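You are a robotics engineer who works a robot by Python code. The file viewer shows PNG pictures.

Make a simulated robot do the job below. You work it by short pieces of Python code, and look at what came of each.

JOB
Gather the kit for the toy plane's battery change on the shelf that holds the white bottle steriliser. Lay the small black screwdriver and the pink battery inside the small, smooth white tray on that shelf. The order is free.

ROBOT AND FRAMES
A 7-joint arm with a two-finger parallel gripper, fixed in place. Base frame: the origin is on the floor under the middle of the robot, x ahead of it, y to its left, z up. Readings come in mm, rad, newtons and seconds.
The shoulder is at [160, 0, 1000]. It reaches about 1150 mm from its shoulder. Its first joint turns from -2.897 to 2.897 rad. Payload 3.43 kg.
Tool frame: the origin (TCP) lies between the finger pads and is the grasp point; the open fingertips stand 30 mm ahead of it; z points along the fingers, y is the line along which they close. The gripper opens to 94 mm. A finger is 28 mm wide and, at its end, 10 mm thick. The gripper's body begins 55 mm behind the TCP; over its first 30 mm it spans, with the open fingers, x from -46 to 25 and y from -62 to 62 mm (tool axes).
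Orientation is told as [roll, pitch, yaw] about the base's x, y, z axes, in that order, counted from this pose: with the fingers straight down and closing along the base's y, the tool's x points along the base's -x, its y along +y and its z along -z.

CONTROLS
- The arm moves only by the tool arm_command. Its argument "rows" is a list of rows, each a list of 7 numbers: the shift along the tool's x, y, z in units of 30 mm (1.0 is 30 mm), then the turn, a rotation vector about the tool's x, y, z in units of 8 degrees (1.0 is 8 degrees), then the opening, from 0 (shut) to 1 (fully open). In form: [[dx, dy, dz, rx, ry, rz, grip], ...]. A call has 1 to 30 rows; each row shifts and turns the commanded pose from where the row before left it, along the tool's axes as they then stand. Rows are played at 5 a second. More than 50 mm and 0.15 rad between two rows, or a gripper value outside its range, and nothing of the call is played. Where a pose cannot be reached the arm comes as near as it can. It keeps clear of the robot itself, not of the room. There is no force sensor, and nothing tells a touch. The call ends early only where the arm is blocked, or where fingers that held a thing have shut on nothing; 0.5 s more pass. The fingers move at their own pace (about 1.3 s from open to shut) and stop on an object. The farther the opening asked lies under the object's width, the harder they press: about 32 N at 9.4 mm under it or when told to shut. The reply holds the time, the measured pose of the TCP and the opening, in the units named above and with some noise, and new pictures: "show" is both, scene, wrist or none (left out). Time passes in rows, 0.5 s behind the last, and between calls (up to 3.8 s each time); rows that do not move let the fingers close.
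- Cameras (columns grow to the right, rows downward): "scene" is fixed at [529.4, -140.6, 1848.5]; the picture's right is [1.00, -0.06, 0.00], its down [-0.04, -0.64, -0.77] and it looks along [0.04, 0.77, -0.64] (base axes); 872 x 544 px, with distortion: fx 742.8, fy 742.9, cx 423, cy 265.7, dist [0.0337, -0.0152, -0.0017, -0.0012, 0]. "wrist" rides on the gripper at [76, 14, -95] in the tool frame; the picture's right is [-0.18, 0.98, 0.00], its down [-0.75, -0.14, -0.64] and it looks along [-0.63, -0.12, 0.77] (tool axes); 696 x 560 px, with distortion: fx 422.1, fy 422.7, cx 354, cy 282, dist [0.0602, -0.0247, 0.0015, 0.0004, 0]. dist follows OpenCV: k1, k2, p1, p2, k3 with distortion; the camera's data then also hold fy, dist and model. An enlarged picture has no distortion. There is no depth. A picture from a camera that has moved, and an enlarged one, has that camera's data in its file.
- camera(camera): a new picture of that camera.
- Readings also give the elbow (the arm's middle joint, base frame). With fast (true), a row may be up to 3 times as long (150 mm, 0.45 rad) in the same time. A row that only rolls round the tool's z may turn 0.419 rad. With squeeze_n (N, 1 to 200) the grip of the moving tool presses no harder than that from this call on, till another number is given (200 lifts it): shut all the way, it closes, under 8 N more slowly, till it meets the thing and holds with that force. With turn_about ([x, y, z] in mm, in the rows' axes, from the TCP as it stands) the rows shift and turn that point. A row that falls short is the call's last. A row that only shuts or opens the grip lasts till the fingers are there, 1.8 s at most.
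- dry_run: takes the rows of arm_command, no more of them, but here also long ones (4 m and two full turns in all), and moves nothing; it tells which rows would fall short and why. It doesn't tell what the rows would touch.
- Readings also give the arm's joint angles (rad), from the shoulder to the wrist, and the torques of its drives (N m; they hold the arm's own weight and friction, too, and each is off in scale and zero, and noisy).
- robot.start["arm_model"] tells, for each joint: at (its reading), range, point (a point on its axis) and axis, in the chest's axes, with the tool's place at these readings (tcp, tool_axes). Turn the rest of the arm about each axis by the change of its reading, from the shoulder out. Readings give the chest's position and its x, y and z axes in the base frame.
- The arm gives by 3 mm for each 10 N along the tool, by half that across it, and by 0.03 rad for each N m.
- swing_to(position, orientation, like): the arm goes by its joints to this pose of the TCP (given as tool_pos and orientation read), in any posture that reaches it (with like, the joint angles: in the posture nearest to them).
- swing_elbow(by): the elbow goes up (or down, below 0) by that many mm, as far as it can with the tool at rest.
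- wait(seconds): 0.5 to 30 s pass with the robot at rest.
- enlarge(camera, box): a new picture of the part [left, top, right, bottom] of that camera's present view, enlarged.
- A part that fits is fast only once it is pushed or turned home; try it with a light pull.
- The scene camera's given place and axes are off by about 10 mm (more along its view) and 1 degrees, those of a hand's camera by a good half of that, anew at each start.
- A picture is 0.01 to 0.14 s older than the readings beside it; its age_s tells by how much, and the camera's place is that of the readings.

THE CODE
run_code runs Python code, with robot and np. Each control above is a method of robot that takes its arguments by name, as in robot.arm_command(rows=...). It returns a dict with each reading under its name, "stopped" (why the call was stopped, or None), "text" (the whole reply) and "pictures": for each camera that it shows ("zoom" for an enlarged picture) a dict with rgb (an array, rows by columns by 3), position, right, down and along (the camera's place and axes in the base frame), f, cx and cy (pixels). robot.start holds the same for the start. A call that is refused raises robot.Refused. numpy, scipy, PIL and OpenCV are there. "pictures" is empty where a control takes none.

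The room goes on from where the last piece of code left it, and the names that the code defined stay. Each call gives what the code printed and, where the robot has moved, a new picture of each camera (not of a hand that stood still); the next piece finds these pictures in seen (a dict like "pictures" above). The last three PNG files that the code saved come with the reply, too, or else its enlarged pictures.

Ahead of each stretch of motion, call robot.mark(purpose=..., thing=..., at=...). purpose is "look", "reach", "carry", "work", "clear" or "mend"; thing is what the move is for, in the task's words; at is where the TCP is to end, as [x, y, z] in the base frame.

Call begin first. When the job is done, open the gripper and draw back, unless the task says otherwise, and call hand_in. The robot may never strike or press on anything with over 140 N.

Request:
begin()

```text
The code runs in /workdir/runs/start0.
time_s: 0.0
tool_pos: [334.6, 378.6, 1496.4]
orientation: [-0.001, -0.001, 0.0]
gripper_width: 93.9
joint angles: [-1.079, -0.04, 0.059, 1.229, 0.002, 1.953, 1.14]
joint torques: [-0.57, -11.55, 0.65, -11.64, 0.02, 0.05, 0.27]
elbow: [168.1, 17.8, 1499.9]
chest position: [159.6, 0.1, 997.5]
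chest axes: [[1.0, 0.0, -0.0004], [0.0, 1.0, 0.0], [0.0004, 0.0, 1.0]]
at 0 s; pictures: scene, wrist
```

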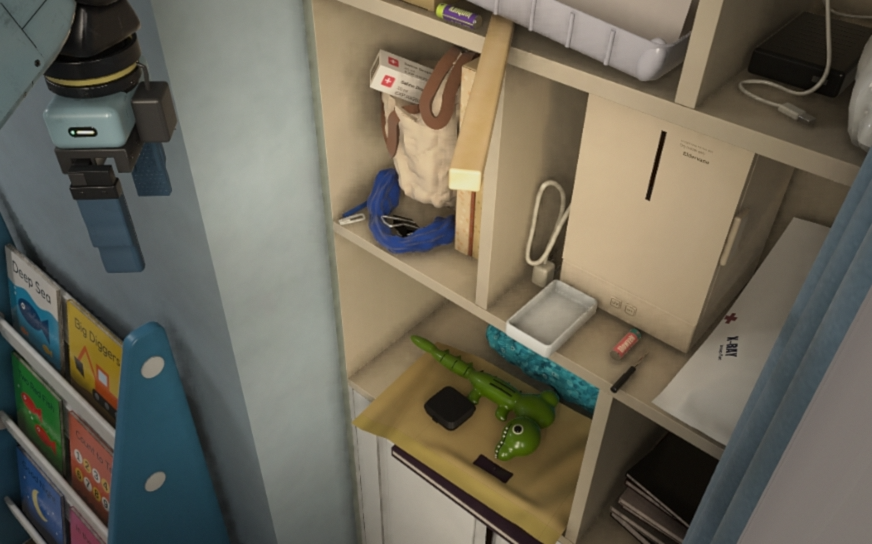

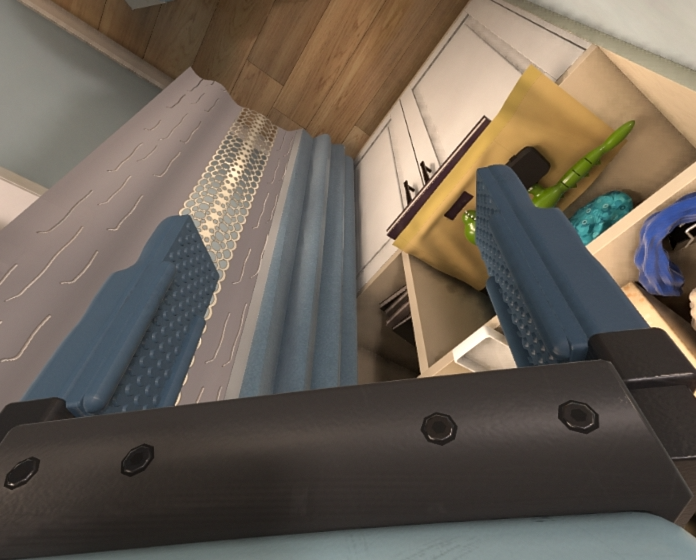

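```python
print(robot.start.keys())
for k,v in robot.start.items():
    if k!='pictures': print(k,v)
for k,v in robot.start['pictures'].items():
    print(k,{a:b for a,b in v.items() if a!='rgb'})
z1=robot.enlarge(camera='scene',box=[480,250,700,420])
z2=robot.enlarge(camera='scene',box=[580,310,680,410])
z3=robot.enlarge(camera='wrist',box=[380,240,580,400])
print({a:b for a,b in z1['pictures']['zoom'].items() if a!='rgb'})
```

```text
dict_keys(['stopped', 'text', 'time_s', 'tool_pos', 'orientation', 'gripper_width', 'joint angles', 'joint torques', 'elbow', 'chest position', 'chest axes', 'pictures', 'arm_model'])
stopped None
text time_s: 0.0
tool_pos: [334.6, 378.6, 1496.4]
orientation: [-0.001, -0.001, 0.0]
gripper_width: 93.9
joint angles: [-1.079, -0.04, 0.059, 1.229, 0.002, 1.953, 1.14]
joint torques: [-0.57, -11.55, 0.65, -11.64, 0.02, 0.05, 0.27]
elbow: [168.1, 17.8, 1499.9]
chest position: [159.6, 0.1, 997.5]
chest axes: [[1.0, 0.0, -0.0004], [0.0, 1.0, 0.0], [0.0004, 0.0, 1.0]]
time_s 0.0
tool_pos [334.6, 378.6, 1496.4]
orientation [-0.001, -0.001, 0.0]
gripper_width 93.9
joint angles [-1.079, -0.04, 0.059, 1.229, 0.002, 1.953, 1.14]
joint torques [-0.57, -11.55, 0.65, -11.64, 0.02, 0.05, 0.27]
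elbow [168.1, 17.8, 1499.9]
chest position [159.6, 0.1, 997.5]
chest axes [[1.0, 0.0, -0.0004], [0.0, 1.0, 0.0], [0.0004, 0.0, 1.0]]
arm_model {'at': [-1.07896, -0.04032, 0.05986, 1.22906, 0.00262, 1.95267, 1.13987], 'range': [[-2.86234, 2.86234], [-1.46608, 2.05949], [-2.56563, 2.56563], [0.03491, 2.56563], [-2.86234, 2.86234], [-2.00713, 2.00713], [-3.00197, 3.00197]], 'point': [[-0.3, 0.0, -158.5], [-0.4, 0.0, 1.5], [-3.2, -5.4, 150.9], [7.9, 21.1, 501.0], [55.9, 125.9, 593.5], [172.3, 379.2, 705.5], [172.3, 379.2, 635.5]], 'axis': [[0.0004, 0.0, -1.0], [-0.8815, 0.4722, -0.0003], [-0.0194, -0.0356, 0.9992], [-0.9082, 0.4186, -0.0027], [0.3875, 0.8431, 0.3728], [-0.9086, 0.4177, -0.0003], [0.0004, 0.0001, -1.0]], 'slides': [False, False, False, False, False, False, False], 'tcp': [172.4, 379.2, 500.5], 'tool_axes': [[-1.0, 0.0, -0.0004], [0.0, 1.0, 0.0001], [0.0004, 0.0001, -1.0]]}
scene {'position': array([ 529.4, -140.6, 1848.5]), 'right': array([ 0.9984, -0.0557,  0.    ]), 'down': array([-0.0357, -0.6397, -0.7678]), 'along': array([ 0.0427,  0.7666, -0.6407]), 'f': 742.8, 'cx': 423.0, 'cy': 265.7, 'fy': 742.9, 'dist': array([ 0.0337, -0.0152, -0.0017, -0.0012,  0.    ]), 'model': 'radial', 'age_s': 0.076}
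wrist {'position': array([ 258.4,  393.3, 1591.6]), 'right': array([0.1838, 0.983 , 0.0014]), 'down': array([ 0.7535, -0.1417,  0.642 ]), 'along': array([ 0.6312, -0.117 , -0.7667]), 'f': 422.1, 'cx': 354.0, 'cy': 282.0, 'fy': 422.7, 'dist': array([ 0.0602, -0.0247,  0.0015,  0.0004,  0.    ]), 'model': 'radial', 'age_s': 0.023}
{'position': array([ 529.4, -140.6, 1848.5]), 'right': array([ 0.9984, -0.0557,  0.    ]), 'down': array([-0.0357, -0.6397, -0.7678]), 'along': array([ 0.0427,  0.7666, -0.6407]), 'f': 2382.1, 'cx': -98.4, 'cy': 50.3, 'age_s': 0.076}
at 0 s; pictures: 002_zoom.png, 003_zoom.png, 004_zoom.png
```

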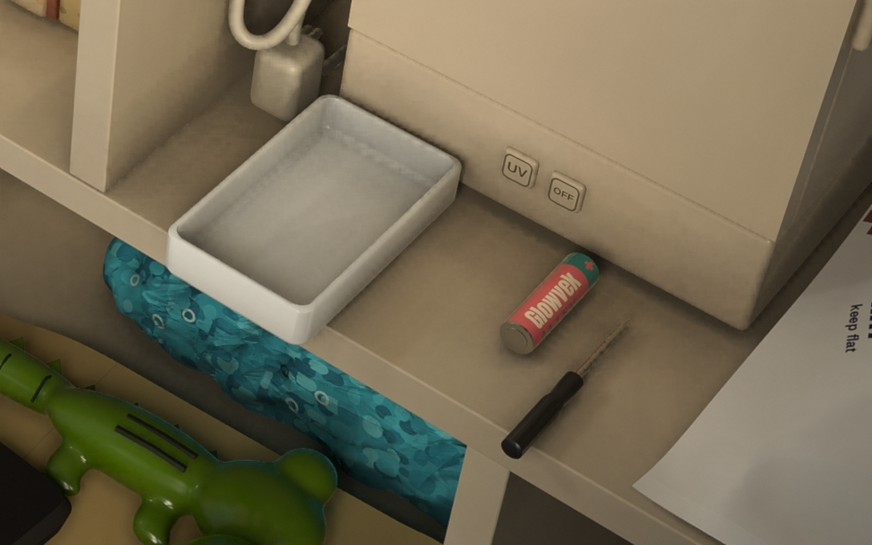

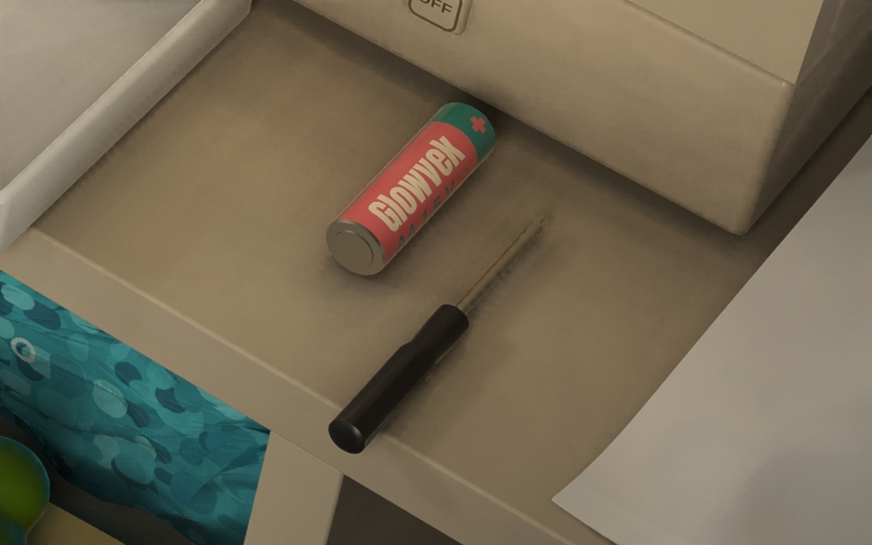

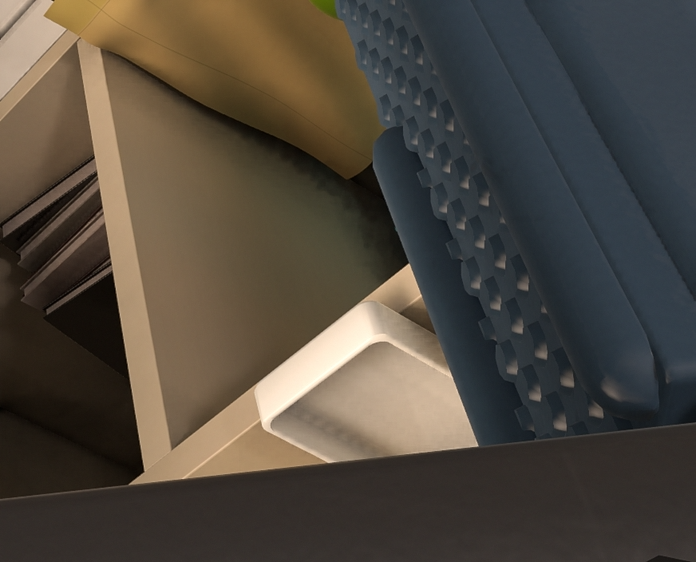

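```python
import cv2
from PIL import Image
from scipy.spatial.transform import Rotation as Rot
def ray(c,uv):
    u,v=uv
    if 'dist' in c and c['dist'] is not None:
        K=np.array([[c['f'],0,c['cx']],[0,c.get('fy',c['f']),c['cy']],[0,0,1]])
        x,y=cv2.undistortPoints(np.array([[[u,v]]],float),K,np.array(c['dist'],float))[0,0]
    else:
        x=(u-c['cx'])/c['f']; y=(v-c['cy'])/c.get('fy',c['f'])
    d=x*np.array(c['right'])+y*np.array(c['down'])+np.array(c['along'])
    return np.array(c['position'],float),d/np.linalg.norm(d)
def proj(c,P):
    P=np.atleast_2d(P)-np.array(c['position'])
    X=np.stack([P@np.array(c['right']),P@np.array(c['down']),P@np.array(c['along'])],1)
    K=np.array([[c['f'],0,c['cx']],[0,c.get('fy',c['f']),c['cy']],[0,0,1]])
    d=np.array(c['dist'],float) if 'dist' in c else np.zeros(5)
    return cv2.projectPoints(X,np.zeros(3),np.zeros(3),K,d)[0][:,0]
def tri(*obs):
    A=np.zeros((3,3));b=np.zeros(3);R=[ray(c,uv) for c,uv in obs]
    for o,d in R:
        M=np.eye(3)-np.outer(d,d);A+=M;b+=M@o
    P=np.linalg.solve(A,b)
    return P.round(1),[round(float(np.linalg.norm(np.cross(P-o,d))),1) for o,d in R]
def onz(c,uv,z):
    o,d=ray(c,uv);return o+d*(z-o[2])/d[2]
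S0=robot.start['pictures']['scene'];W0=robot.start['pictures']['wrist']
Z1=z1['pictures']['zoom'];Z2=z2['pictures']['zoom'];Z3=z3['pictures']['zoom']
print('tray FL inner',tri((Z1,(177,232)),(Z3,(382,341))))
print('tray FR inner',tri((Z1,(303,306)),(Z3,(271,425))))
print('div top L',tri((Z1,(467,444)),(Z3,(171,452))))
print('div top R',tri((Z1,(510,470)),(Z3,(145,472))))
print('tail',tri((S0,(412,338)),(W0,(633,122))))
print('env corner',tri((S0,(353,422)),(W0,(531,66))))
print('shelf corner',tri((S0,(349,378)),(W0,(597,45))))
a=robot.enlarge(camera='scene',box=[300,0,872,357])
b=robot.enlarge(camera='scene',box=[0,0,300,300])
c=robot.enlarge(camera='wrist',box=[440,0,696,330])
```

```text
tray FL inner (array([ 666.3,  484.1, 1236.1]), [1.3, 1.3])
tray FR inner (array([ 705.9,  444.8, 1235.3]), [1.3, 1.3])
div top L (array([ 762.1,  409.1, 1198.6]), [1.2, 1.2])
div top R (array([ 774.8,  397.4, 1197.5]), [1.2, 1.2])
tail (array([562.5, 761.1, 937.6]), [3.4, 3.4])
env corner (array([463.3, 617.5, 899.9]), [4.9, 4.9])
shelf corner (array([454. , 705.7, 904. ]), [3.2, 3.2])
at 0 s; pictures: 005_zoom.png, 006_zoom.png, 007_zoom.png
```

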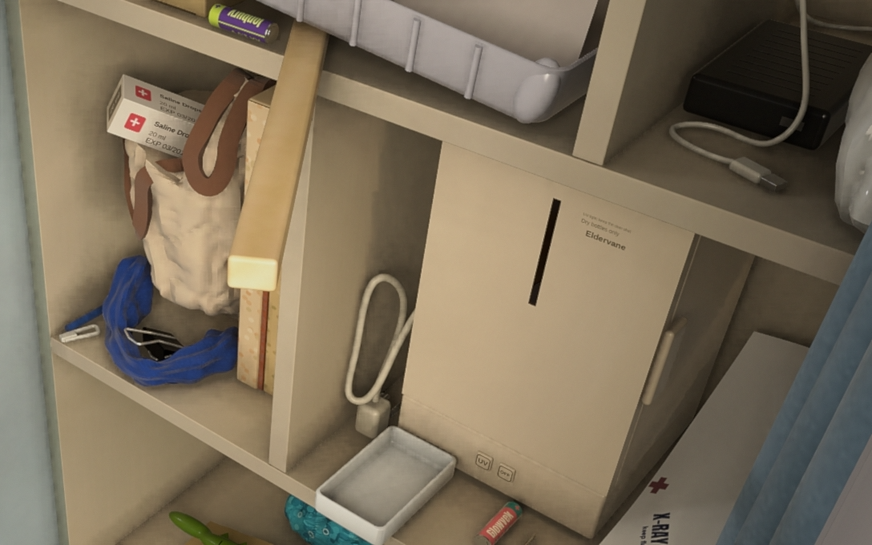

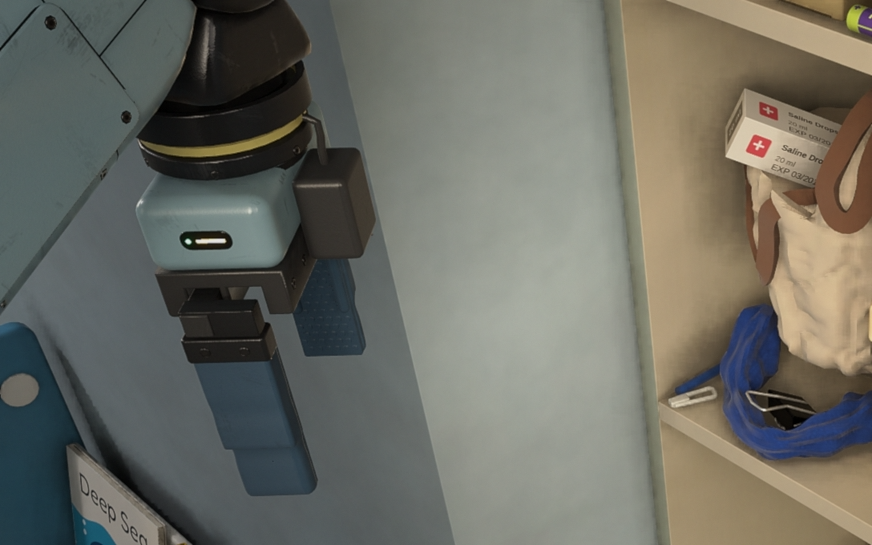

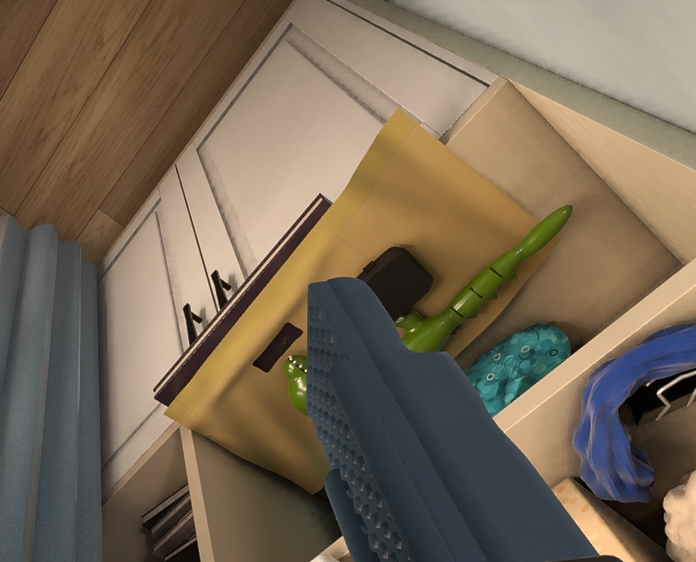

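```python
A=a['pictures']['zoom'];B=b['pictures']['zoom'];C=c['pictures']['zoom']
print(tri((S0,(349,378)),(C,(502,77))))
print('div bottom',tri((S0,(566,538)),(Z3,(101,48))))
ang=np.radians(46.1)
n=np.array([np.cos(ang),np.sin(ang),0]); r=np.array([n[1],-n[0],0]); up=np.array([0,0,1.])
O=np.array([768.4,403.2,0])
def sf(P): P=np.array(P,float)-O; return np.array([P@r,P@n,P[2]]).round(1)
def bf(s): return O+s[0]*r+s[1]*n+s[2]*up
def onn(c,uv,dn=0):
    o,d=ray(c,uv);return o+d*((O+dn*n-o)@n)/(d@n)
for nm,cc,uv in [('shelf top edge',Z1,(330,329)),('edge',Z1,(500,428)),('edge',Z1,(700,541)),('edge',Z1,(103,191)),('edge',Z1,(71,172)),('bot edge',Z1,(0,172)),('bot',Z1,(636,541)),('left end',A,(52,338)),
  ('upper shelf top',A,(603,165)),('upper top',A,(575,155)),('upper bot',A,(697,232)),('upper bot',A,(440,139)),('upper bot',A,(316,95)),('upper bot',A,(830,283))]:
    print(nm,sf(onn(cc,uv)))
zs=1216
for nm,cc,uv,z in [('bat near',Z2,(354,248),zs+7),('bat far',Z2,(468,128),zs+7),('sd end',Z2,(347,436),zs+4.5),('sd handle front',Z2,(453,318),zs+4.5),('sd tip',Z2,(546,212),zs+2),
  ('ster FR',Z2,(740,236),zs),('ster front',Z2,(300,5),zs),('paper corner',Z2,(552,499),zs),('paper edge',Z2,(740,290),zs),
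  ('tray FL',Z1,(169,232),1236),('tray FR',Z1,(303,313),1236),('tray BR',Z1,(462,162),1236),('tray BL',Z1,(327,94),1236)]:
    print(nm,sf(onz(cc,uv,z)),onz(cc,uv,z).round(1))
print('tcp',sf(robot.start['tool_pos']),'shoulder',sf([160,0,1000]),'scene cam',sf(S0['position']))
# finger tips as check
print(proj(B,[[334.6,378.6-52,1466.4],[334.6,378.6+52,1466.4]]))
```

```text
(array([452.9, 701.2, 906.7]), [1.1, 1.1])
div bottom (array([763.8, 403.8, 902.1]), [9.3, 9.3])
shelf top edge [ -69.     0.  1214.5]
edge [   1.3    0.  1212.9]
edge [  77.    -0.  1212.7]
edge [-172.7   -0.  1219.8]
edge [-188.3    0.  1220.4]
bot edge [-222.9    0.  1199.5]
bot [  57.1    0.  1196.4]
left end [-440.1    0.  1224.6]
upper shelf top [  15.5   -0.  1558.5]
upper top [-6.0000e-01 -0.0000e+00  1.5589e+03]
upper bot [  71.9   -0.  1539.7]
upper bot [ -81.4   -0.  1541.7]
upper bot [-170.2    0.  1542.4]
upper bot [ 138.8   -0.  1537.3]
bat near [ -12.4   32.1 1223. ] [ 781.7  435.  1223. ]
bat far [ -11.5   79.8 1223. ] [ 815.4  468.6 1223. ]
sd end [  11.5  -12.2 1220.5] [ 768.2  386.4 1220.5]
sd handle front [  12.2   30.3 1220.5] [ 798.2  416.6 1220.5]
sd tip [  11.7   72.9 1218. ] [ 827.4  447.7 1218. ]
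ster FR [  45.8   95.5 1216. ] [ 867.6  440.3 1216. ]
ster front [ -61.9   97.4 1216. ] [ 791.4  516.3 1216. ]
paper corner [  49.4    3.9 1216. ] [ 806.7  371.7 1216. ]
paper edge [  52.7   81.  1216. ] [ 862.5  425.  1216. ]
tray FL [-131.3  -16.1 1236. ] [ 662.6  482.7 1236. ]
tray FR [ -71.2  -18.6 1236. ] [ 704.2  439.2 1236. ]
tray BR [ -69.3   87.5 1236. ] [ 779.1  514.3 1236. ]
tray BL [-129.8   87.4 1236. ] [ 735.5  556.2 1236. ]
tcp [-295.5 -318.5 1496.4] shoulder [-158.8 -712.4 1000. ] scene cam [ 204.9 -557.6 1848.5]
[[318.755286   485.44057874]
 [366.62144886 351.08546169]]
at 0 s; pictures: none, as the robot has not moved
```

```python
d=robot.enlarge(camera='scene',box=[380,0,620,210]);D=d['pictures']['zoom']
e=robot.enlarge(camera='wrist',box=[200,90,440,400]);E=e['pictures']['zoom']
f=robot.enlarge(camera='scene',box=[560,130,872,544]);F=f['pictures']['zoom']
for z in (1560,1572):
    print(z,[sf(onz(A,uv,z)) for uv in [(229,287),(275,290),(229,259),(276,262),(318,75),(325,33),(295,22)]])
```

```text
1560 [array([ -60.8, -220.7, 1560. ]), array([ -43.6, -209.1, 1560. ]), array([ -75.4, -202.7, 1560. ]), array([ -57.3, -190.4, 1560. ]), array([-164.1,   -8.5, 1560. ]), array([-198.8,   47.5, 1560. ]), array([-224.7,   49.8, 1560. ])]
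1572 [array([ -49.7, -234.8, 1572. ]), array([ -33.2, -223.6, 1572. ]), array([ -63.8, -217.5, 1572. ]), array([ -46.4, -205.7, 1572. ]), array([-148.8,  -31.3, 1572. ]), array([-182. ,   22.3, 1572. ]), array([-206.8,   24.5, 1572. ])]
at 0 s; pictures: 008_zoom.png, 009_zoom.png, 010_zoom.png
```

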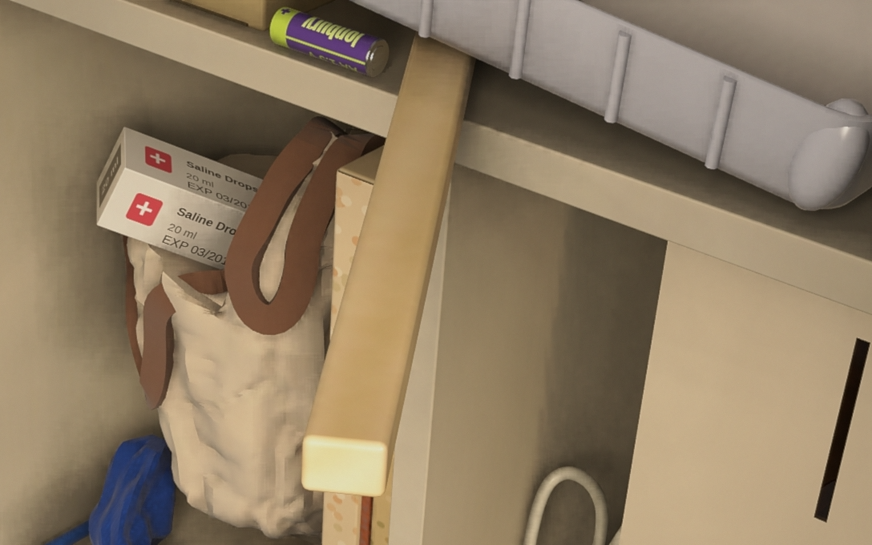

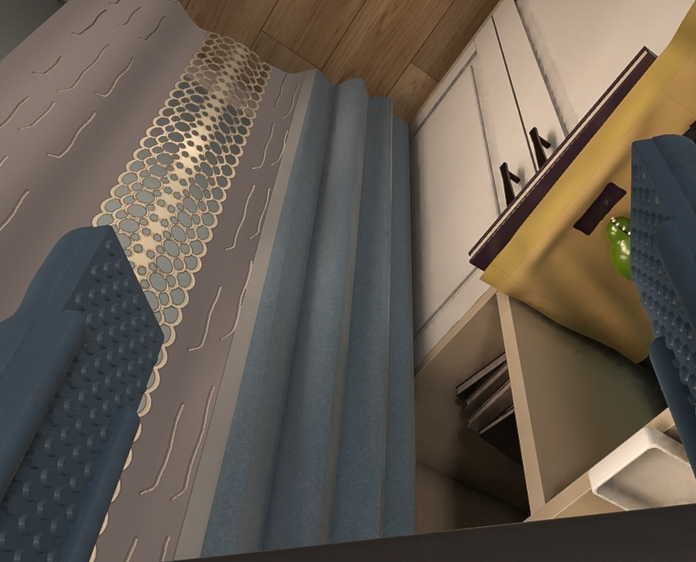

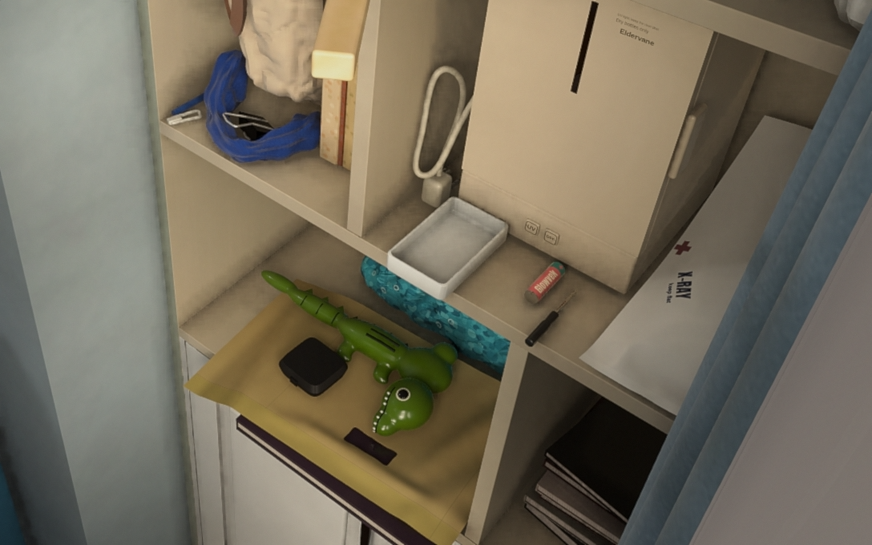

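```python
g=robot.enlarge(camera='scene',box=[50,140,200,280]);G=g['pictures']['zoom']
h=robot.enlarge(camera='wrist',box=[440,150,660,380]);H=h['pictures']['zoom']
i_=robot.enlarge(camera='wrist',box=[20,190,260,420]);I=i_['pictures']['zoom']
def vert(o1,o2):
    (p,d),(q,e)=ray(*o1),ray(*o2)
    t=np.linalg.solve(np.array([d[:2],-e[:2]]).T,(q-p)[:2]);return sf(p+t[0]*d)
print('curtain edge',vert((F,(750,278)),(E,(413,300))),vert((F,(630,530)),(E,(415,520))))
print('blue/grey',vert((F,(780,370)),(E,(255,320))))
rr=robot.dry_run(rows=[[0,0,1,0,0,0,1]]);print(rr)
```

```text
curtain edge [ 145.6  -21.1 1393.2] [ 139.4  -25.  1088.9]
blue/grey [ 191.6 -208.9 1512.7]
{'stopped': None, 'text': 'every row is in reach', 'every row is in reach': '', 'pictures': {}}
at 0 s; pictures: scene, wrist, 011_zoom.png, 012_zoom.png, 013_zoom.png
```

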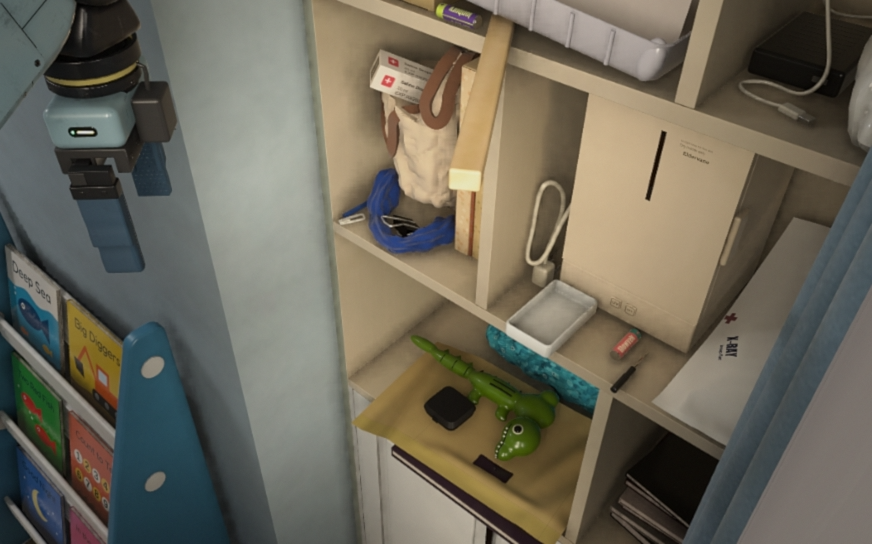

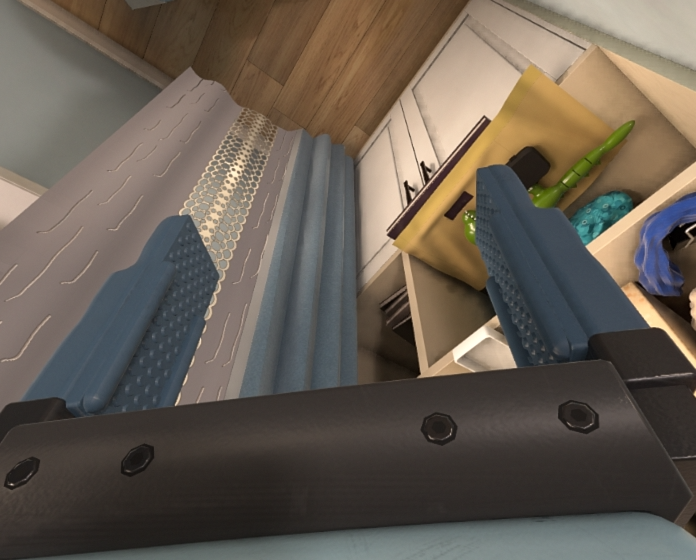

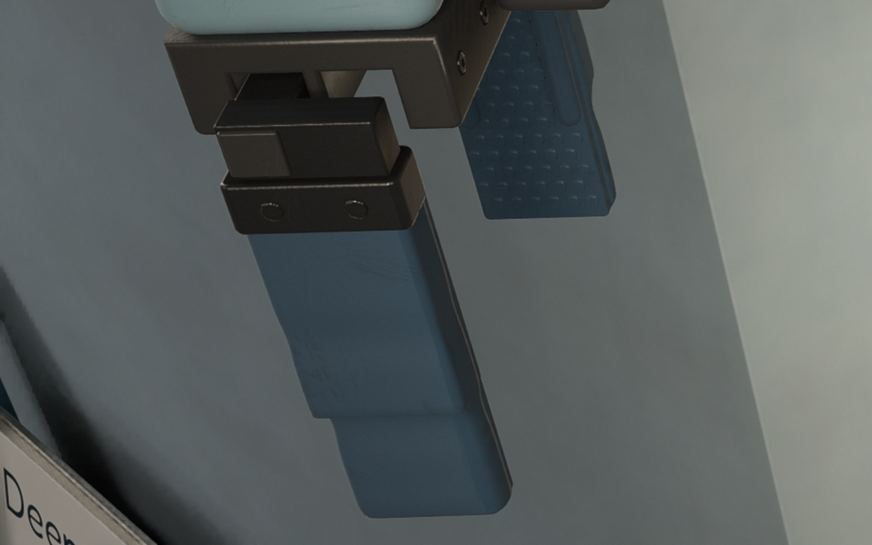

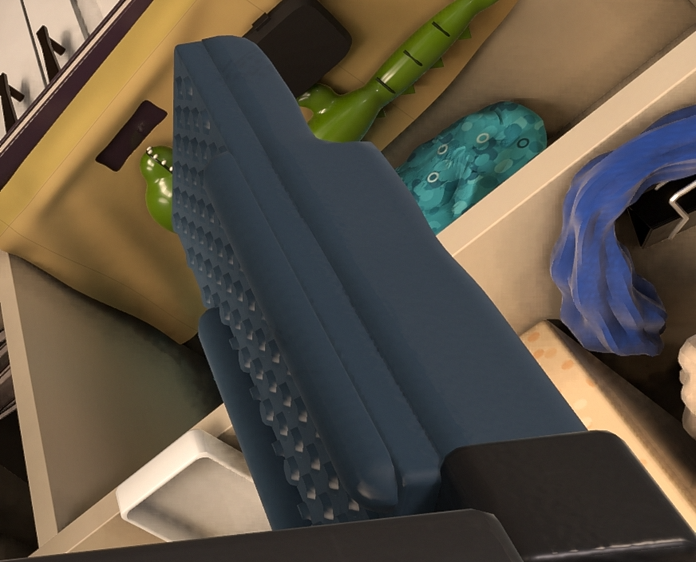

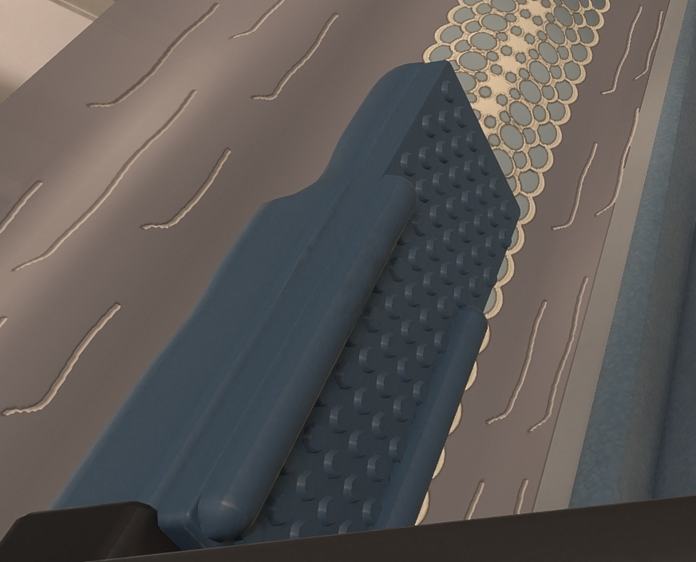

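```python
R0=np.diag([-1.,1,-1])
def Rof(o): return Rot.from_euler('xyz',o).as_matrix()@R0
st=robot.start
Pt=np.array(st['tool_pos']);Rt=Rof(st['orientation'])
def ontool(c,uv,ax,val,Pt=Pt,Rt=Rt):
    o,d=ray(c,uv);o=Rt.T@(o-Pt);d=Rt.T@d
    return (o+d*(val-o[ax])/d[ax]).round(1)
for uv in [(176,45),(203,40),(240,38),(270,70),(312,138),(372,143),(440,238),(490,300),(585,430)]: print('R',uv,ontool(H,uv,0,14))
for uv in [(447,61),(405,64),(365,110),(320,182),(264,204),(205,300),(55,505)]: print('L',uv,ontool(I,uv,0,14))
print('tip corners on z=30',ontool(H,(176,44),2,30),ontool(H,(173,225),2,30),ontool(I,(448,60),2,30),ontool(I,(521,208),2,30))
am=st['arm_model'];CP=np.array(st['chest position']);CA=np.array(st['chest axes']).T
def fk(q):
    R=np.eye(3);t=np.zeros(3);pts=[];axs=[]
    for k in range(7):
        p=np.array(am['point'][k]);a_=np.array(am['axis'][k]);a_=a_/np.linalg.norm(a_)
        pts.append(CP+CA@(R@p+t));axs.append(CA@R@a_)
        Rk=Rot.from_rotvec(a_*(q[k]-am['at'][k])).as_matrix()
        t=t+R@(p-Rk@p);R=R@Rk
    return CP+CA@(R@np.array(am['tcp'])+t),CA@R@np.array(am['tool_axes']).T,np.array(pts),np.array(axs)
def ik(q,P,R):
    q=np.array(q,float)
    for _ in range(50):
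        p,Rc,pts,axs=fk(q)
        e_=np.r_[(P-p)/1000,Rot.from_matrix(R@Rc.T).as_rotvec()]
        J=np.vstack([np.cross(axs,p-pts).T/1000,axs.T])
        q+=J.T@np.linalg.solve(J@J.T+1e-5*np.eye(6),e_)
        if np.abs(e_).max()<1e-5:break
    return q
def Rtool(tilt,yaw=0):
    t=np.radians(tilt);Y=Rot.from_euler('z',yaw,degrees=True).as_matrix()
    z=np.sin(t)*n-np.cos(t)*up;y=-r;x=np.cross(y,z)
    return Y@np.stack([x,y,z],1)
from scipy.spatial.transform import Slerp
from scipy.interpolate import BPoly
def bez(ctrl,Ra,Rb,N,rotend=1.0):
    ctrl=np.array(ctrl,float);bp=BPoly(ctrl[:,None,:],[0,1])
    u=np.linspace(0,1,400);pp=bp(u);s=np.r_[0,np.cumsum(np.linalg.norm(np.diff(pp,axis=0),axis=1))];s/=s[-1]
    t=np.arange(1,N+1)/N;e_=0.35*t+0.65*(3*t**2-2*t**3)
    sl=Slerp([0,1],Rot.from_matrix([Ra,Rb]))
    return [(bp(np.interp(x,s,u)),sl(min(1,x/rotend)).as_matrix()) for x in e_]
path=bez([Pt,bf([-285,-270,1290]),bf([-150,-170,1275]),bf([5,-75,1290])],Rt,Rtool(30),20)
q=np.array(st['joint angles'])
for P,R in path:
    q=ik(q,P,R);_,_,pts,_=fk(q)
    print(sf(P),'wrist',sf(pts[5]),'fa',sf(pts[4]),'elb',sf(pts[3]),q.round(2))
```

```text
R (176, 45) [14.  41.2 25.5]
R (203, 40) [14.  44.5 25.6]
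R (240, 38) [14.  48.6 24.4]
R (270, 70) [14.  49.6 15.5]
R (312, 138) [14.  49.5 -0. ]
R (372, 143) [14.  54.5 -2.7]
R (440, 238) [ 14.   54.5 -19.3]
R (490, 300) [ 14.   54.8 -28.3]
R (585, 430) [ 14.   54.8 -43.2]
L (447, 61) [ 14.  -52.5  27.5]
L (405, 64) [ 14.  -59.   28.7]
L (365, 110) [ 14.  -60.7  17.8]
L (320, 182) [ 14.  -60.6   2.5]
L (264, 204) [ 14.  -66.5  -0.3]
L (205, 300) [ 14.  -65.6 -16.6]
L (55, 505) [ 14.  -66.7 -41.8]
tip corners on z=30 [11.8 42.2 30. ] [-16.7  41.7  30. ] [ 12.9 -53.6  30. ] [-13.9 -53.8  30. ]
[-294.8 -315.9 1485.7] wrist [-296.1 -318.2 1690.7] fa [-204.7 -585.1 1587.5] elb [-166.3 -696.8 1498.7] [-1.08 -0.05  0.06  1.27 -0.01  1.91  1.11]
[-293.5 -312.  1470.9] wrist [-296.  -317.4 1675.8] fa [-203.9 -588.  1583.2] elb [-164.6 -702.8 1498.9] [-1.08 -0.06  0.05  1.32 -0.02  1.86  1.08]
[-291.  -306.6 1452.6] wrist [-294.9 -316.1 1657.4] fa [-202.7 -590.7 1577.8] elb [-162.7 -709.1 1499. ] [-1.08 -0.08  0.05  1.38 -0.03  1.8   1.05]
[-286.9 -299.5 1431.6] wrist [-292.3 -313.7 1636. ] fa [-201.1 -592.5 1571.3] elb [-160.8 -715.  1499. ] [-1.07 -0.09  0.05  1.44 -0.04  1.73  1.  ]
[-280.4 -290.3 1408.6] wrist [-287.4 -310.  1612.5] fa [-198.9 -593.  1564.1] elb [-159.2 -719.6 1499. ] [-1.07 -0.1   0.04  1.51 -0.06  1.65  0.95]
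[-271.  -278.9 1384.9] wrist [-279.3 -304.6 1588.1] fa [-196.  -591.5 1556.5] elb [-157.9 -722.2 1498.9] [-1.06 -0.1   0.02  1.57 -0.07  1.57  0.89]
[-258.  -265.2 1361.9] wrist [-267.5 -297.3 1564.1] fa [-192.1 -587.7 1548.9] elb [-157.1 -722.3 1498.9] [-1.06 -0.11  0.    1.63 -0.08  1.48  0.82]
[-241.1 -249.2 1340.9] wrist [-251.5 -288.1 1541.9] fa [-187.  -581.6 1541.8] elb [-156.7 -719.7 1499. ] [-1.04 -0.1  -0.02  1.67 -0.09  1.4   0.74]
[-220.8 -231.5 1323.2] wrist [-231.7 -277.4 1522.6] fa [-180.8 -573.2 1535.7] elb [-156.7 -714.4 1499. ] [-1.03 -0.09 -0.05  1.7  -0.1   1.31  0.65]
[-197.7 -212.8 1309.3] wrist [-208.8 -265.8 1507. ] fa [-173.6 -563.3 1530.6] elb [-156.9 -706.7 1499. ] [-1.01 -0.07 -0.09  1.72 -0.1   1.24  0.55]
[-172.9 -193.9 1299.2] wrist [-183.9 -253.9 1495. ] fa [-165.6 -552.1 1526.5] elb [-157.  -697.  1498.8] [-0.99 -0.05 -0.12  1.73 -0.08  1.17  0.44]
[-147.4 -175.2 1292.5] wrist [-157.8 -242.1 1486. ] fa [-157.1 -540.2 1523.3] elb [-156.9 -685.8 1498.3] [-0.96 -0.03 -0.16  1.73 -0.06  1.11  0.32]
[-122.  -157.4 1288.4] wrist [-131.4 -230.7 1479.6] fa [-148.2 -527.8 1520.6] elb [-156.5 -673.6 1497.5] [-0.94 -0.01 -0.19  1.71 -0.03  1.07  0.21]
[ -97.4 -140.6 1286.4] wrist [-105.6 -220.  1475.2] fa [-139.2 -515.4 1518.4] elb [-155.5 -660.6 1496.3] [-0.91  0.02 -0.22  1.7   0.01  1.03  0.09]
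[ -74.1 -125.1 1285.7] wrist [ -80.9 -210.1 1472.2] fa [-130.2 -503.1 1516.3] elb [-154.  -647.4 1494.7] [-0.88  0.05 -0.24  1.67  0.05  1.   -0.03]
[ -52.7 -111.2 1286.1] wrist [ -57.9 -201.1 1470.2] fa [-121.5 -491.4 1514.4] elb [-151.9 -634.4 1492.8] [-0.85  0.07 -0.26  1.65  0.1   0.98 -0.13]
[ -33.7  -99.1 1286.9] wrist [ -37.3 -193.3 1469. ] fa [-113.1 -480.7 1512.5] elb [-149.3 -622.3 1490.6] [-0.82  0.1  -0.27  1.62  0.15  0.96 -0.23]
[ -17.4  -88.8 1288. ] wrist [ -19.6 -186.6 1468.2] fa [-105.6 -471.3 1510.8] elb [-146.4 -611.6 1488.5] [-0.79  0.12 -0.28  1.6   0.19  0.95 -0.31]
[  -4.4  -80.8 1289.1] wrist [  -5.3 -181.3 1467.8] fa [ -99.1 -463.7 1509.3] elb [-143.5 -602.8 1486.5] [-0.77  0.14 -0.28  1.57  0.23  0.95 -0.37]
[   5.  -75. 1290.] wrist [   5.  -177.5 1467.5] fa [ -94.3 -458.1 1508.2] elb [-141.2 -596.4 1484.9] [-0.75  0.15 -0.28  1.56  0.25  0.95 -0.42]
at 0 s; pictures: none, as the robot has not moved
```

```python
CAMp=np.array([76,14,-95.]);
CAMp=Rt.T@(W0['position']-Pt);CAMR=Rt.T@np.stack([W0['right'],W0['down'],W0['along']],1)
print(CAMp,CAMR)
def wcam(P,R):
    M=R@CAMR;return dict(W0,position=P+R@CAMp,right=M[:,0],down=M[:,1],along=M[:,2])
cmdP=Pt.copy();cmdR=R0.copy()
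def mkrows(path,grips,P=None,R=None):
    P=cmdP if P is None else P;R=cmdR if R is None else R
    rows=[]
    grips=np.broadcast_to(grips,len(path))
    for (p,Rn),g_ in zip(path,grips):
        rows.append([*(R.T@(p-P)/30),*(np.degrees(Rot.from_matrix(R.T@Rn).as_rotvec())/8),float(g_)]);P,R=p,Rn
    return [[float(x) for x in r_] for r_ in rows]
def go(path,grips,**kw):
    global cmdP,cmdR,last
    last=robot.arm_command(rows=mkrows(path,grips),**kw)
    cmdP,cmdR=path[-1]
    print(last['text']);print('stopped',last['stopped'],'sf',sf(last['tool_pos']),'cmd',sf(cmdP),'rot err',np.degrees(Rot.from_matrix(Rof(last['orientation'])@cmdR.T).as_rotvec()).round(2))
    return last
P1=bf([-170,-185,1285]);R1=Rtool(20,-22)
cw=wcam(P1,R1)
print('objs',proj(cw,[bf(s) for s in [(-12,32,1223),(12,-12,1220),(12,73,1218),(-131,-16,1236),(-71,-18,1236),(-70,87,1236)]]).round())
for w in (94,60,30): print(w,proj(cw,[P1+R1@np.array([14,s*(w/2+k),z])for s in(-1,1) for k,z in((0,30),(8,30),(0,-20),(13,-20))]).round().tolist())
path1=bez([Pt,bf([-290,-290,1370]),bf([-240,-235,1295]),P1],R0,R1,13)
q=np.array(st['joint angles'])
for P,R in path1:
    q=ik(q,P,R);_,_,pts,_=fk(q)
    print(sf(P),'wrist',sf(pts[5]),'fa',sf(pts[4]))
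print(robot.dry_run(rows=mkrows(path1,1))['text'])
```

```text
[ 76.10476192  14.60471651 -95.29080475] [[-0.18380131 -0.75414162 -0.63043298]
 [ 0.98299829 -0.14234118 -0.11623261]
 [-0.0021992  -0.64110416  0.76744743]]
objs [[328. 372.]
 [275. 363.]
 [331. 383.]
 [430. 335.]
 [355. 355.]
 [413. 386.]]
94 [[206.0, 208.0], [184.0, 212.0], [152.0, 312.0], [101.0, 320.0], [493.0, 158.0], [520.0, 154.0], [552.0, 254.0], [616.0, 245.0]]
60 [[255.0, 200.0], [232.0, 204.0], [218.0, 303.0], [167.0, 310.0], [438.0, 168.0], [464.0, 164.0], [472.0, 266.0], [532.0, 257.0]]
30 [[299.0, 193.0], [276.0, 197.0], [279.0, 294.0], [226.0, 301.0], [390.0, 177.0], [415.0, 172.0], [405.0, 276.0], [463.0, 267.0]]
[-294.9 -315.9 1485.3] wrist [-296.4 -318.2 1690.3] fa [-204.8 -585.2 1587.4]
[-293.5 -311.6 1468.7] wrist [-297.3 -317.4 1673.6] fa [-204.3 -588.2 1582.6]
[-290.9 -305.5 1447.7] wrist [-297.3 -315.8 1652.3] fa [-203.5 -590.8 1576.3]
[-286.4 -297.3 1423.6] wrist [-295.8 -313.  1627.8] fa [-202.3 -592.3 1568.8]
[-279.5 -287.  1398. ] wrist [-292.1 -308.8 1601.4] fa [-200.7 -592.1 1560.6]
[-270.  -274.7 1372.3] wrist [-285.5 -302.9 1574.7] fa [-198.6 -589.6 1552.3]
[-257.6 -260.6 1348.2] wrist [-275.8 -295.5 1549.4] fa [-195.6 -585.  1544.2]
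[-242.7 -245.2 1327.1] wrist [-263.2 -286.8 1526.8] fa [-192.  -578.5 1537. ]
[-225.9 -229.6 1310.3] wrist [-248.4 -277.5 1508.3] fa [-187.6 -570.8 1531.1]
[-208.6 -214.7 1298.2] wrist [-232.6 -268.4 1494.6] fa [-182.8 -562.9 1526.6]
[-192.5 -201.7 1290.7] wrist [-217.6 -260.4 1485.5] fa [-178.1 -555.8 1523.5]
[-179.1 -191.6 1286.7] wrist [-204.9 -254.1 1480.2] fa [-174.  -550.  1521.7]
[-170. -185. 1285.] wrist [-196.3 -250.  1477.6] fa [-171.1 -546.3 1520.7]
every row is in reach
at 0 s; pictures: scene, wrist
```

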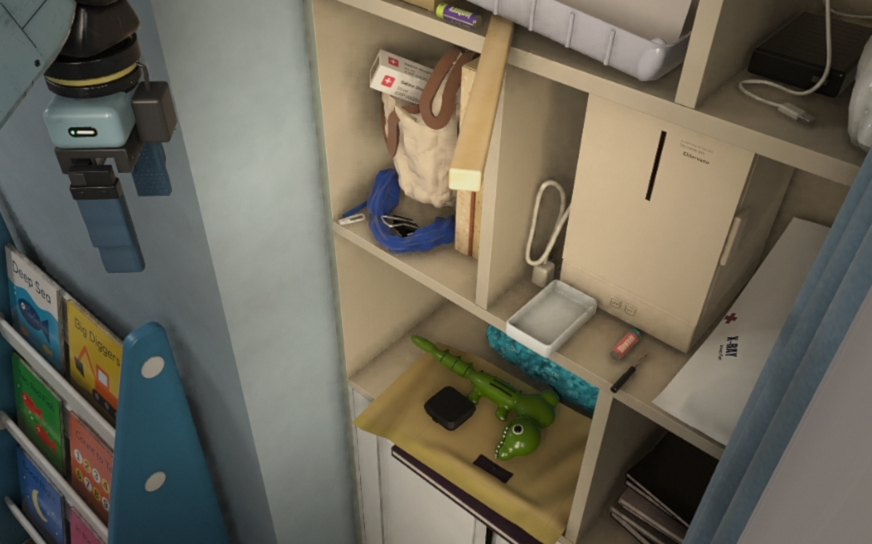

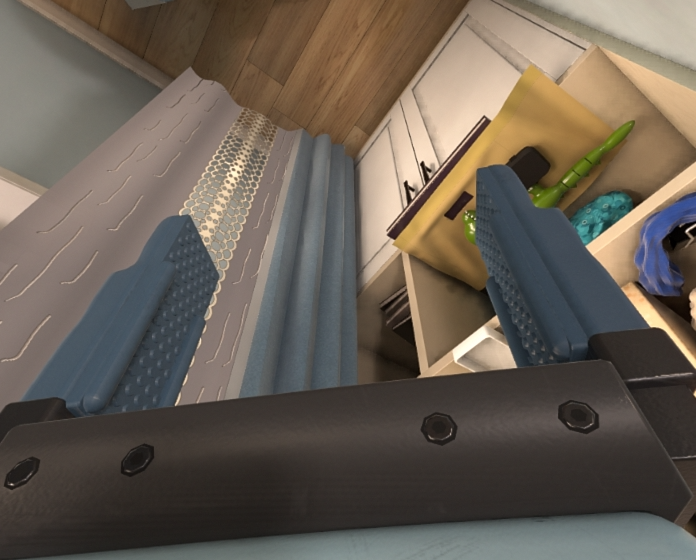

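```python
T0=robot.enlarge(camera='scene',box=[480,270,625,362])['pictures']['zoom']
R1=Rtool(26,-22)
path1=bez([Pt,bf([-290,-290,1370]),bf([-240,-235,1295]),P1],R0,R1,13)
robot.mark(purpose='reach',thing='small black screwdriver',at=bf([12,8,1251]).tolist())
m1=go(path1,np.linspace(1,0.8,13),show='both')
W1=m1['pictures']['wrist'];S1=m1['pictures']['scene']
W1a=robot.enlarge(camera='wrist',box=[240,280,360,380])['pictures']['zoom']
W1b=robot.enlarge(camera='wrist',box=[335,255,475,375])['pictures']['zoom']
```

```text
time_s: 3.9
tool_pos: [516.6, 388.3, 1288.9]
orientation: [-0.002, -0.454, 0.424]
gripper_width: 74.8
joint angles: [-0.951, -0.082, -0.042, 1.808, -0.248, 1.025, 0.572]
joint torques: [-1.11, -12.38, 0.61, -14.74, -0.19, -0.27, 0.27]
elbow: [163.5, -1.1, 1498.3]
joints allow a turn about the tool's z of: [2.443, -3.665]
chest position: [159.6, -0.0, 997.5]
chest axes: [[1.0, 0.0, -0.0004], [0.0, 1.0, 0.0], [0.0004, 0.0, 1.0]]
stopped None sf [-171.1 -185.3 1288.9] cmd [-170. -185. 1285.] rot err [-0.09 -0.05  0.14]
at 4 s; pictures: scene, wrist, 018_zoom.png, 020_zoom.png, 021_zoom.png
```

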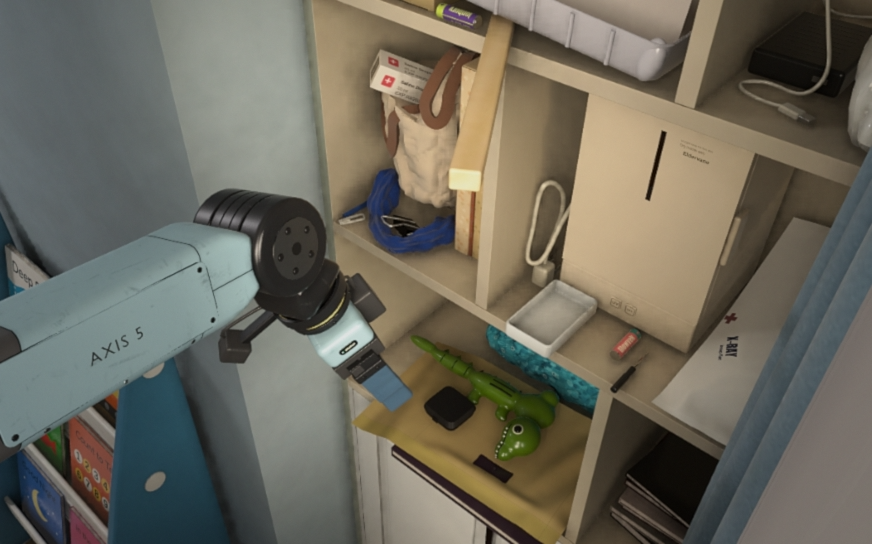

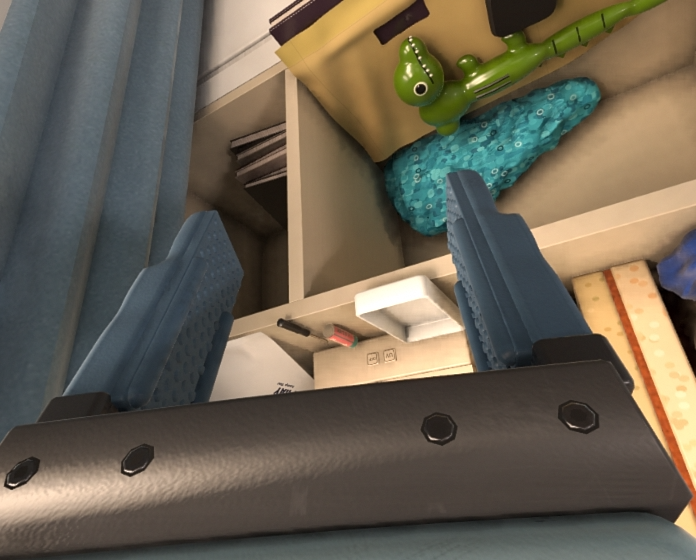

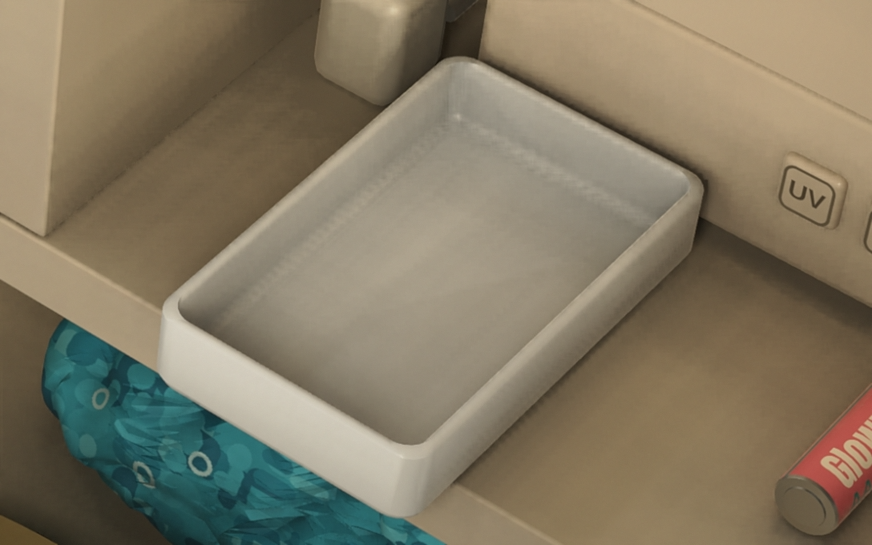

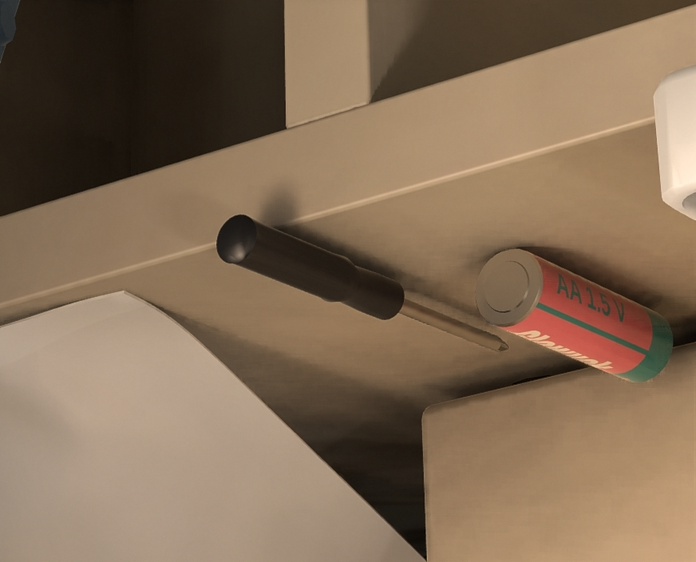

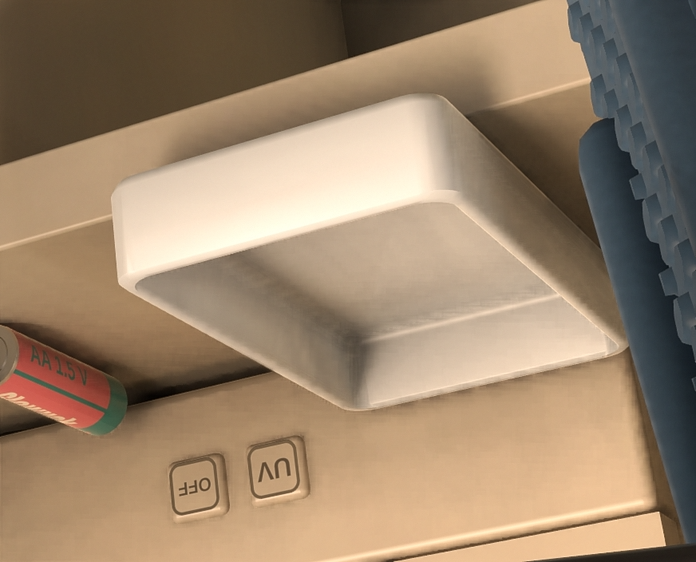

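```python
def zoom(cam,box):
    z=robot.enlarge(camera=cam,box=box);c=z['pictures']['zoom'];return c
zz=robot.enlarge(camera='wrist',box=[180,190,280,290]);print(zz['text'],zz.keys());W1c=zz['pictures']['zoom']
W1d=zoom('wrist',[410,155,510,255])
S1a=zoom('scene',[310,330,455,421])
for c_ in (W1,W1a,W1b,W1c,W1d): print(c_['position'],c_['along'],c_['right'])
```

```text
5.64 times; it has an f, cx and cy of its own dict_keys(['stopped', 'text', '5.64 times; it has an f, cx and cy of its own', 'pictures'])
[ 409.8  355.  1341.4] [ 0.8714  0.2636 -0.4138] [-0.2539  0.964   0.0792]
[ 409.8  355.  1341.4] [ 0.8714  0.2636 -0.4138] [-0.2539  0.964   0.0792]
[ 409.8  355.  1341.4] [ 0.8714  0.2636 -0.4138] [-0.2539  0.964   0.0792]
[ 409.8  355.  1341.4] [ 0.8714  0.2636 -0.4138] [-0.2539  0.964   0.0792]
[ 409.8  355.  1341.4] [ 0.8714  0.2636 -0.4138] [-0.2539  0.964   0.0792]
at 4 s; pictures: 023_zoom.png, 024_zoom.png, 025_zoom.png
```

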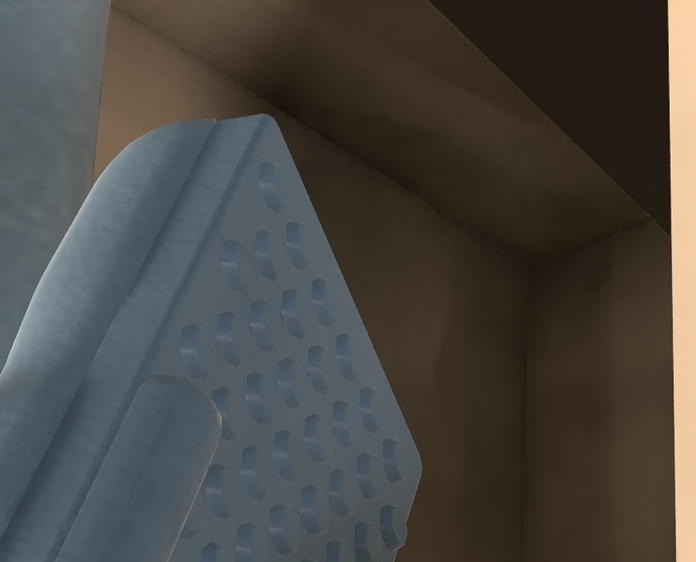

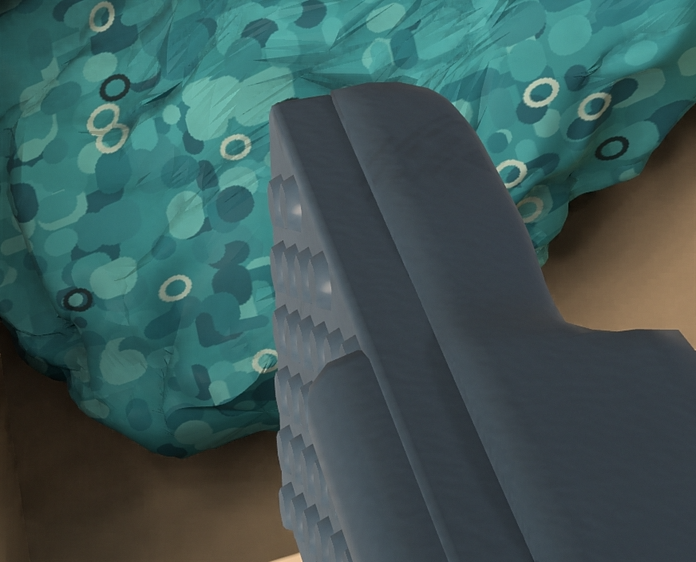

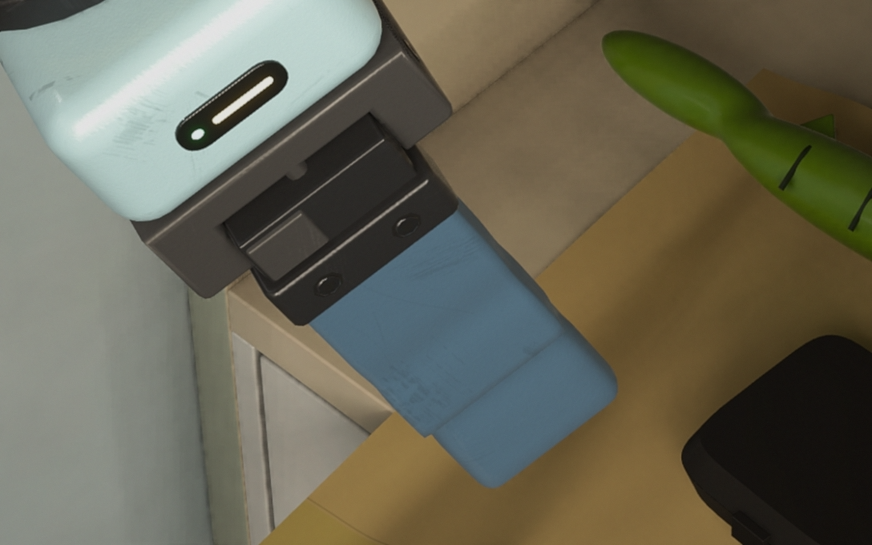

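```python
W1e=zoom('wrist',[260,0,460,160])
S1b=zoom('scene',[430,380,640,544])
S1c=zoom('scene',[180,170,400,380])
```

```text
at 4 s; pictures: 026_zoom.png, 027_zoom.png, 028_zoom.png
```

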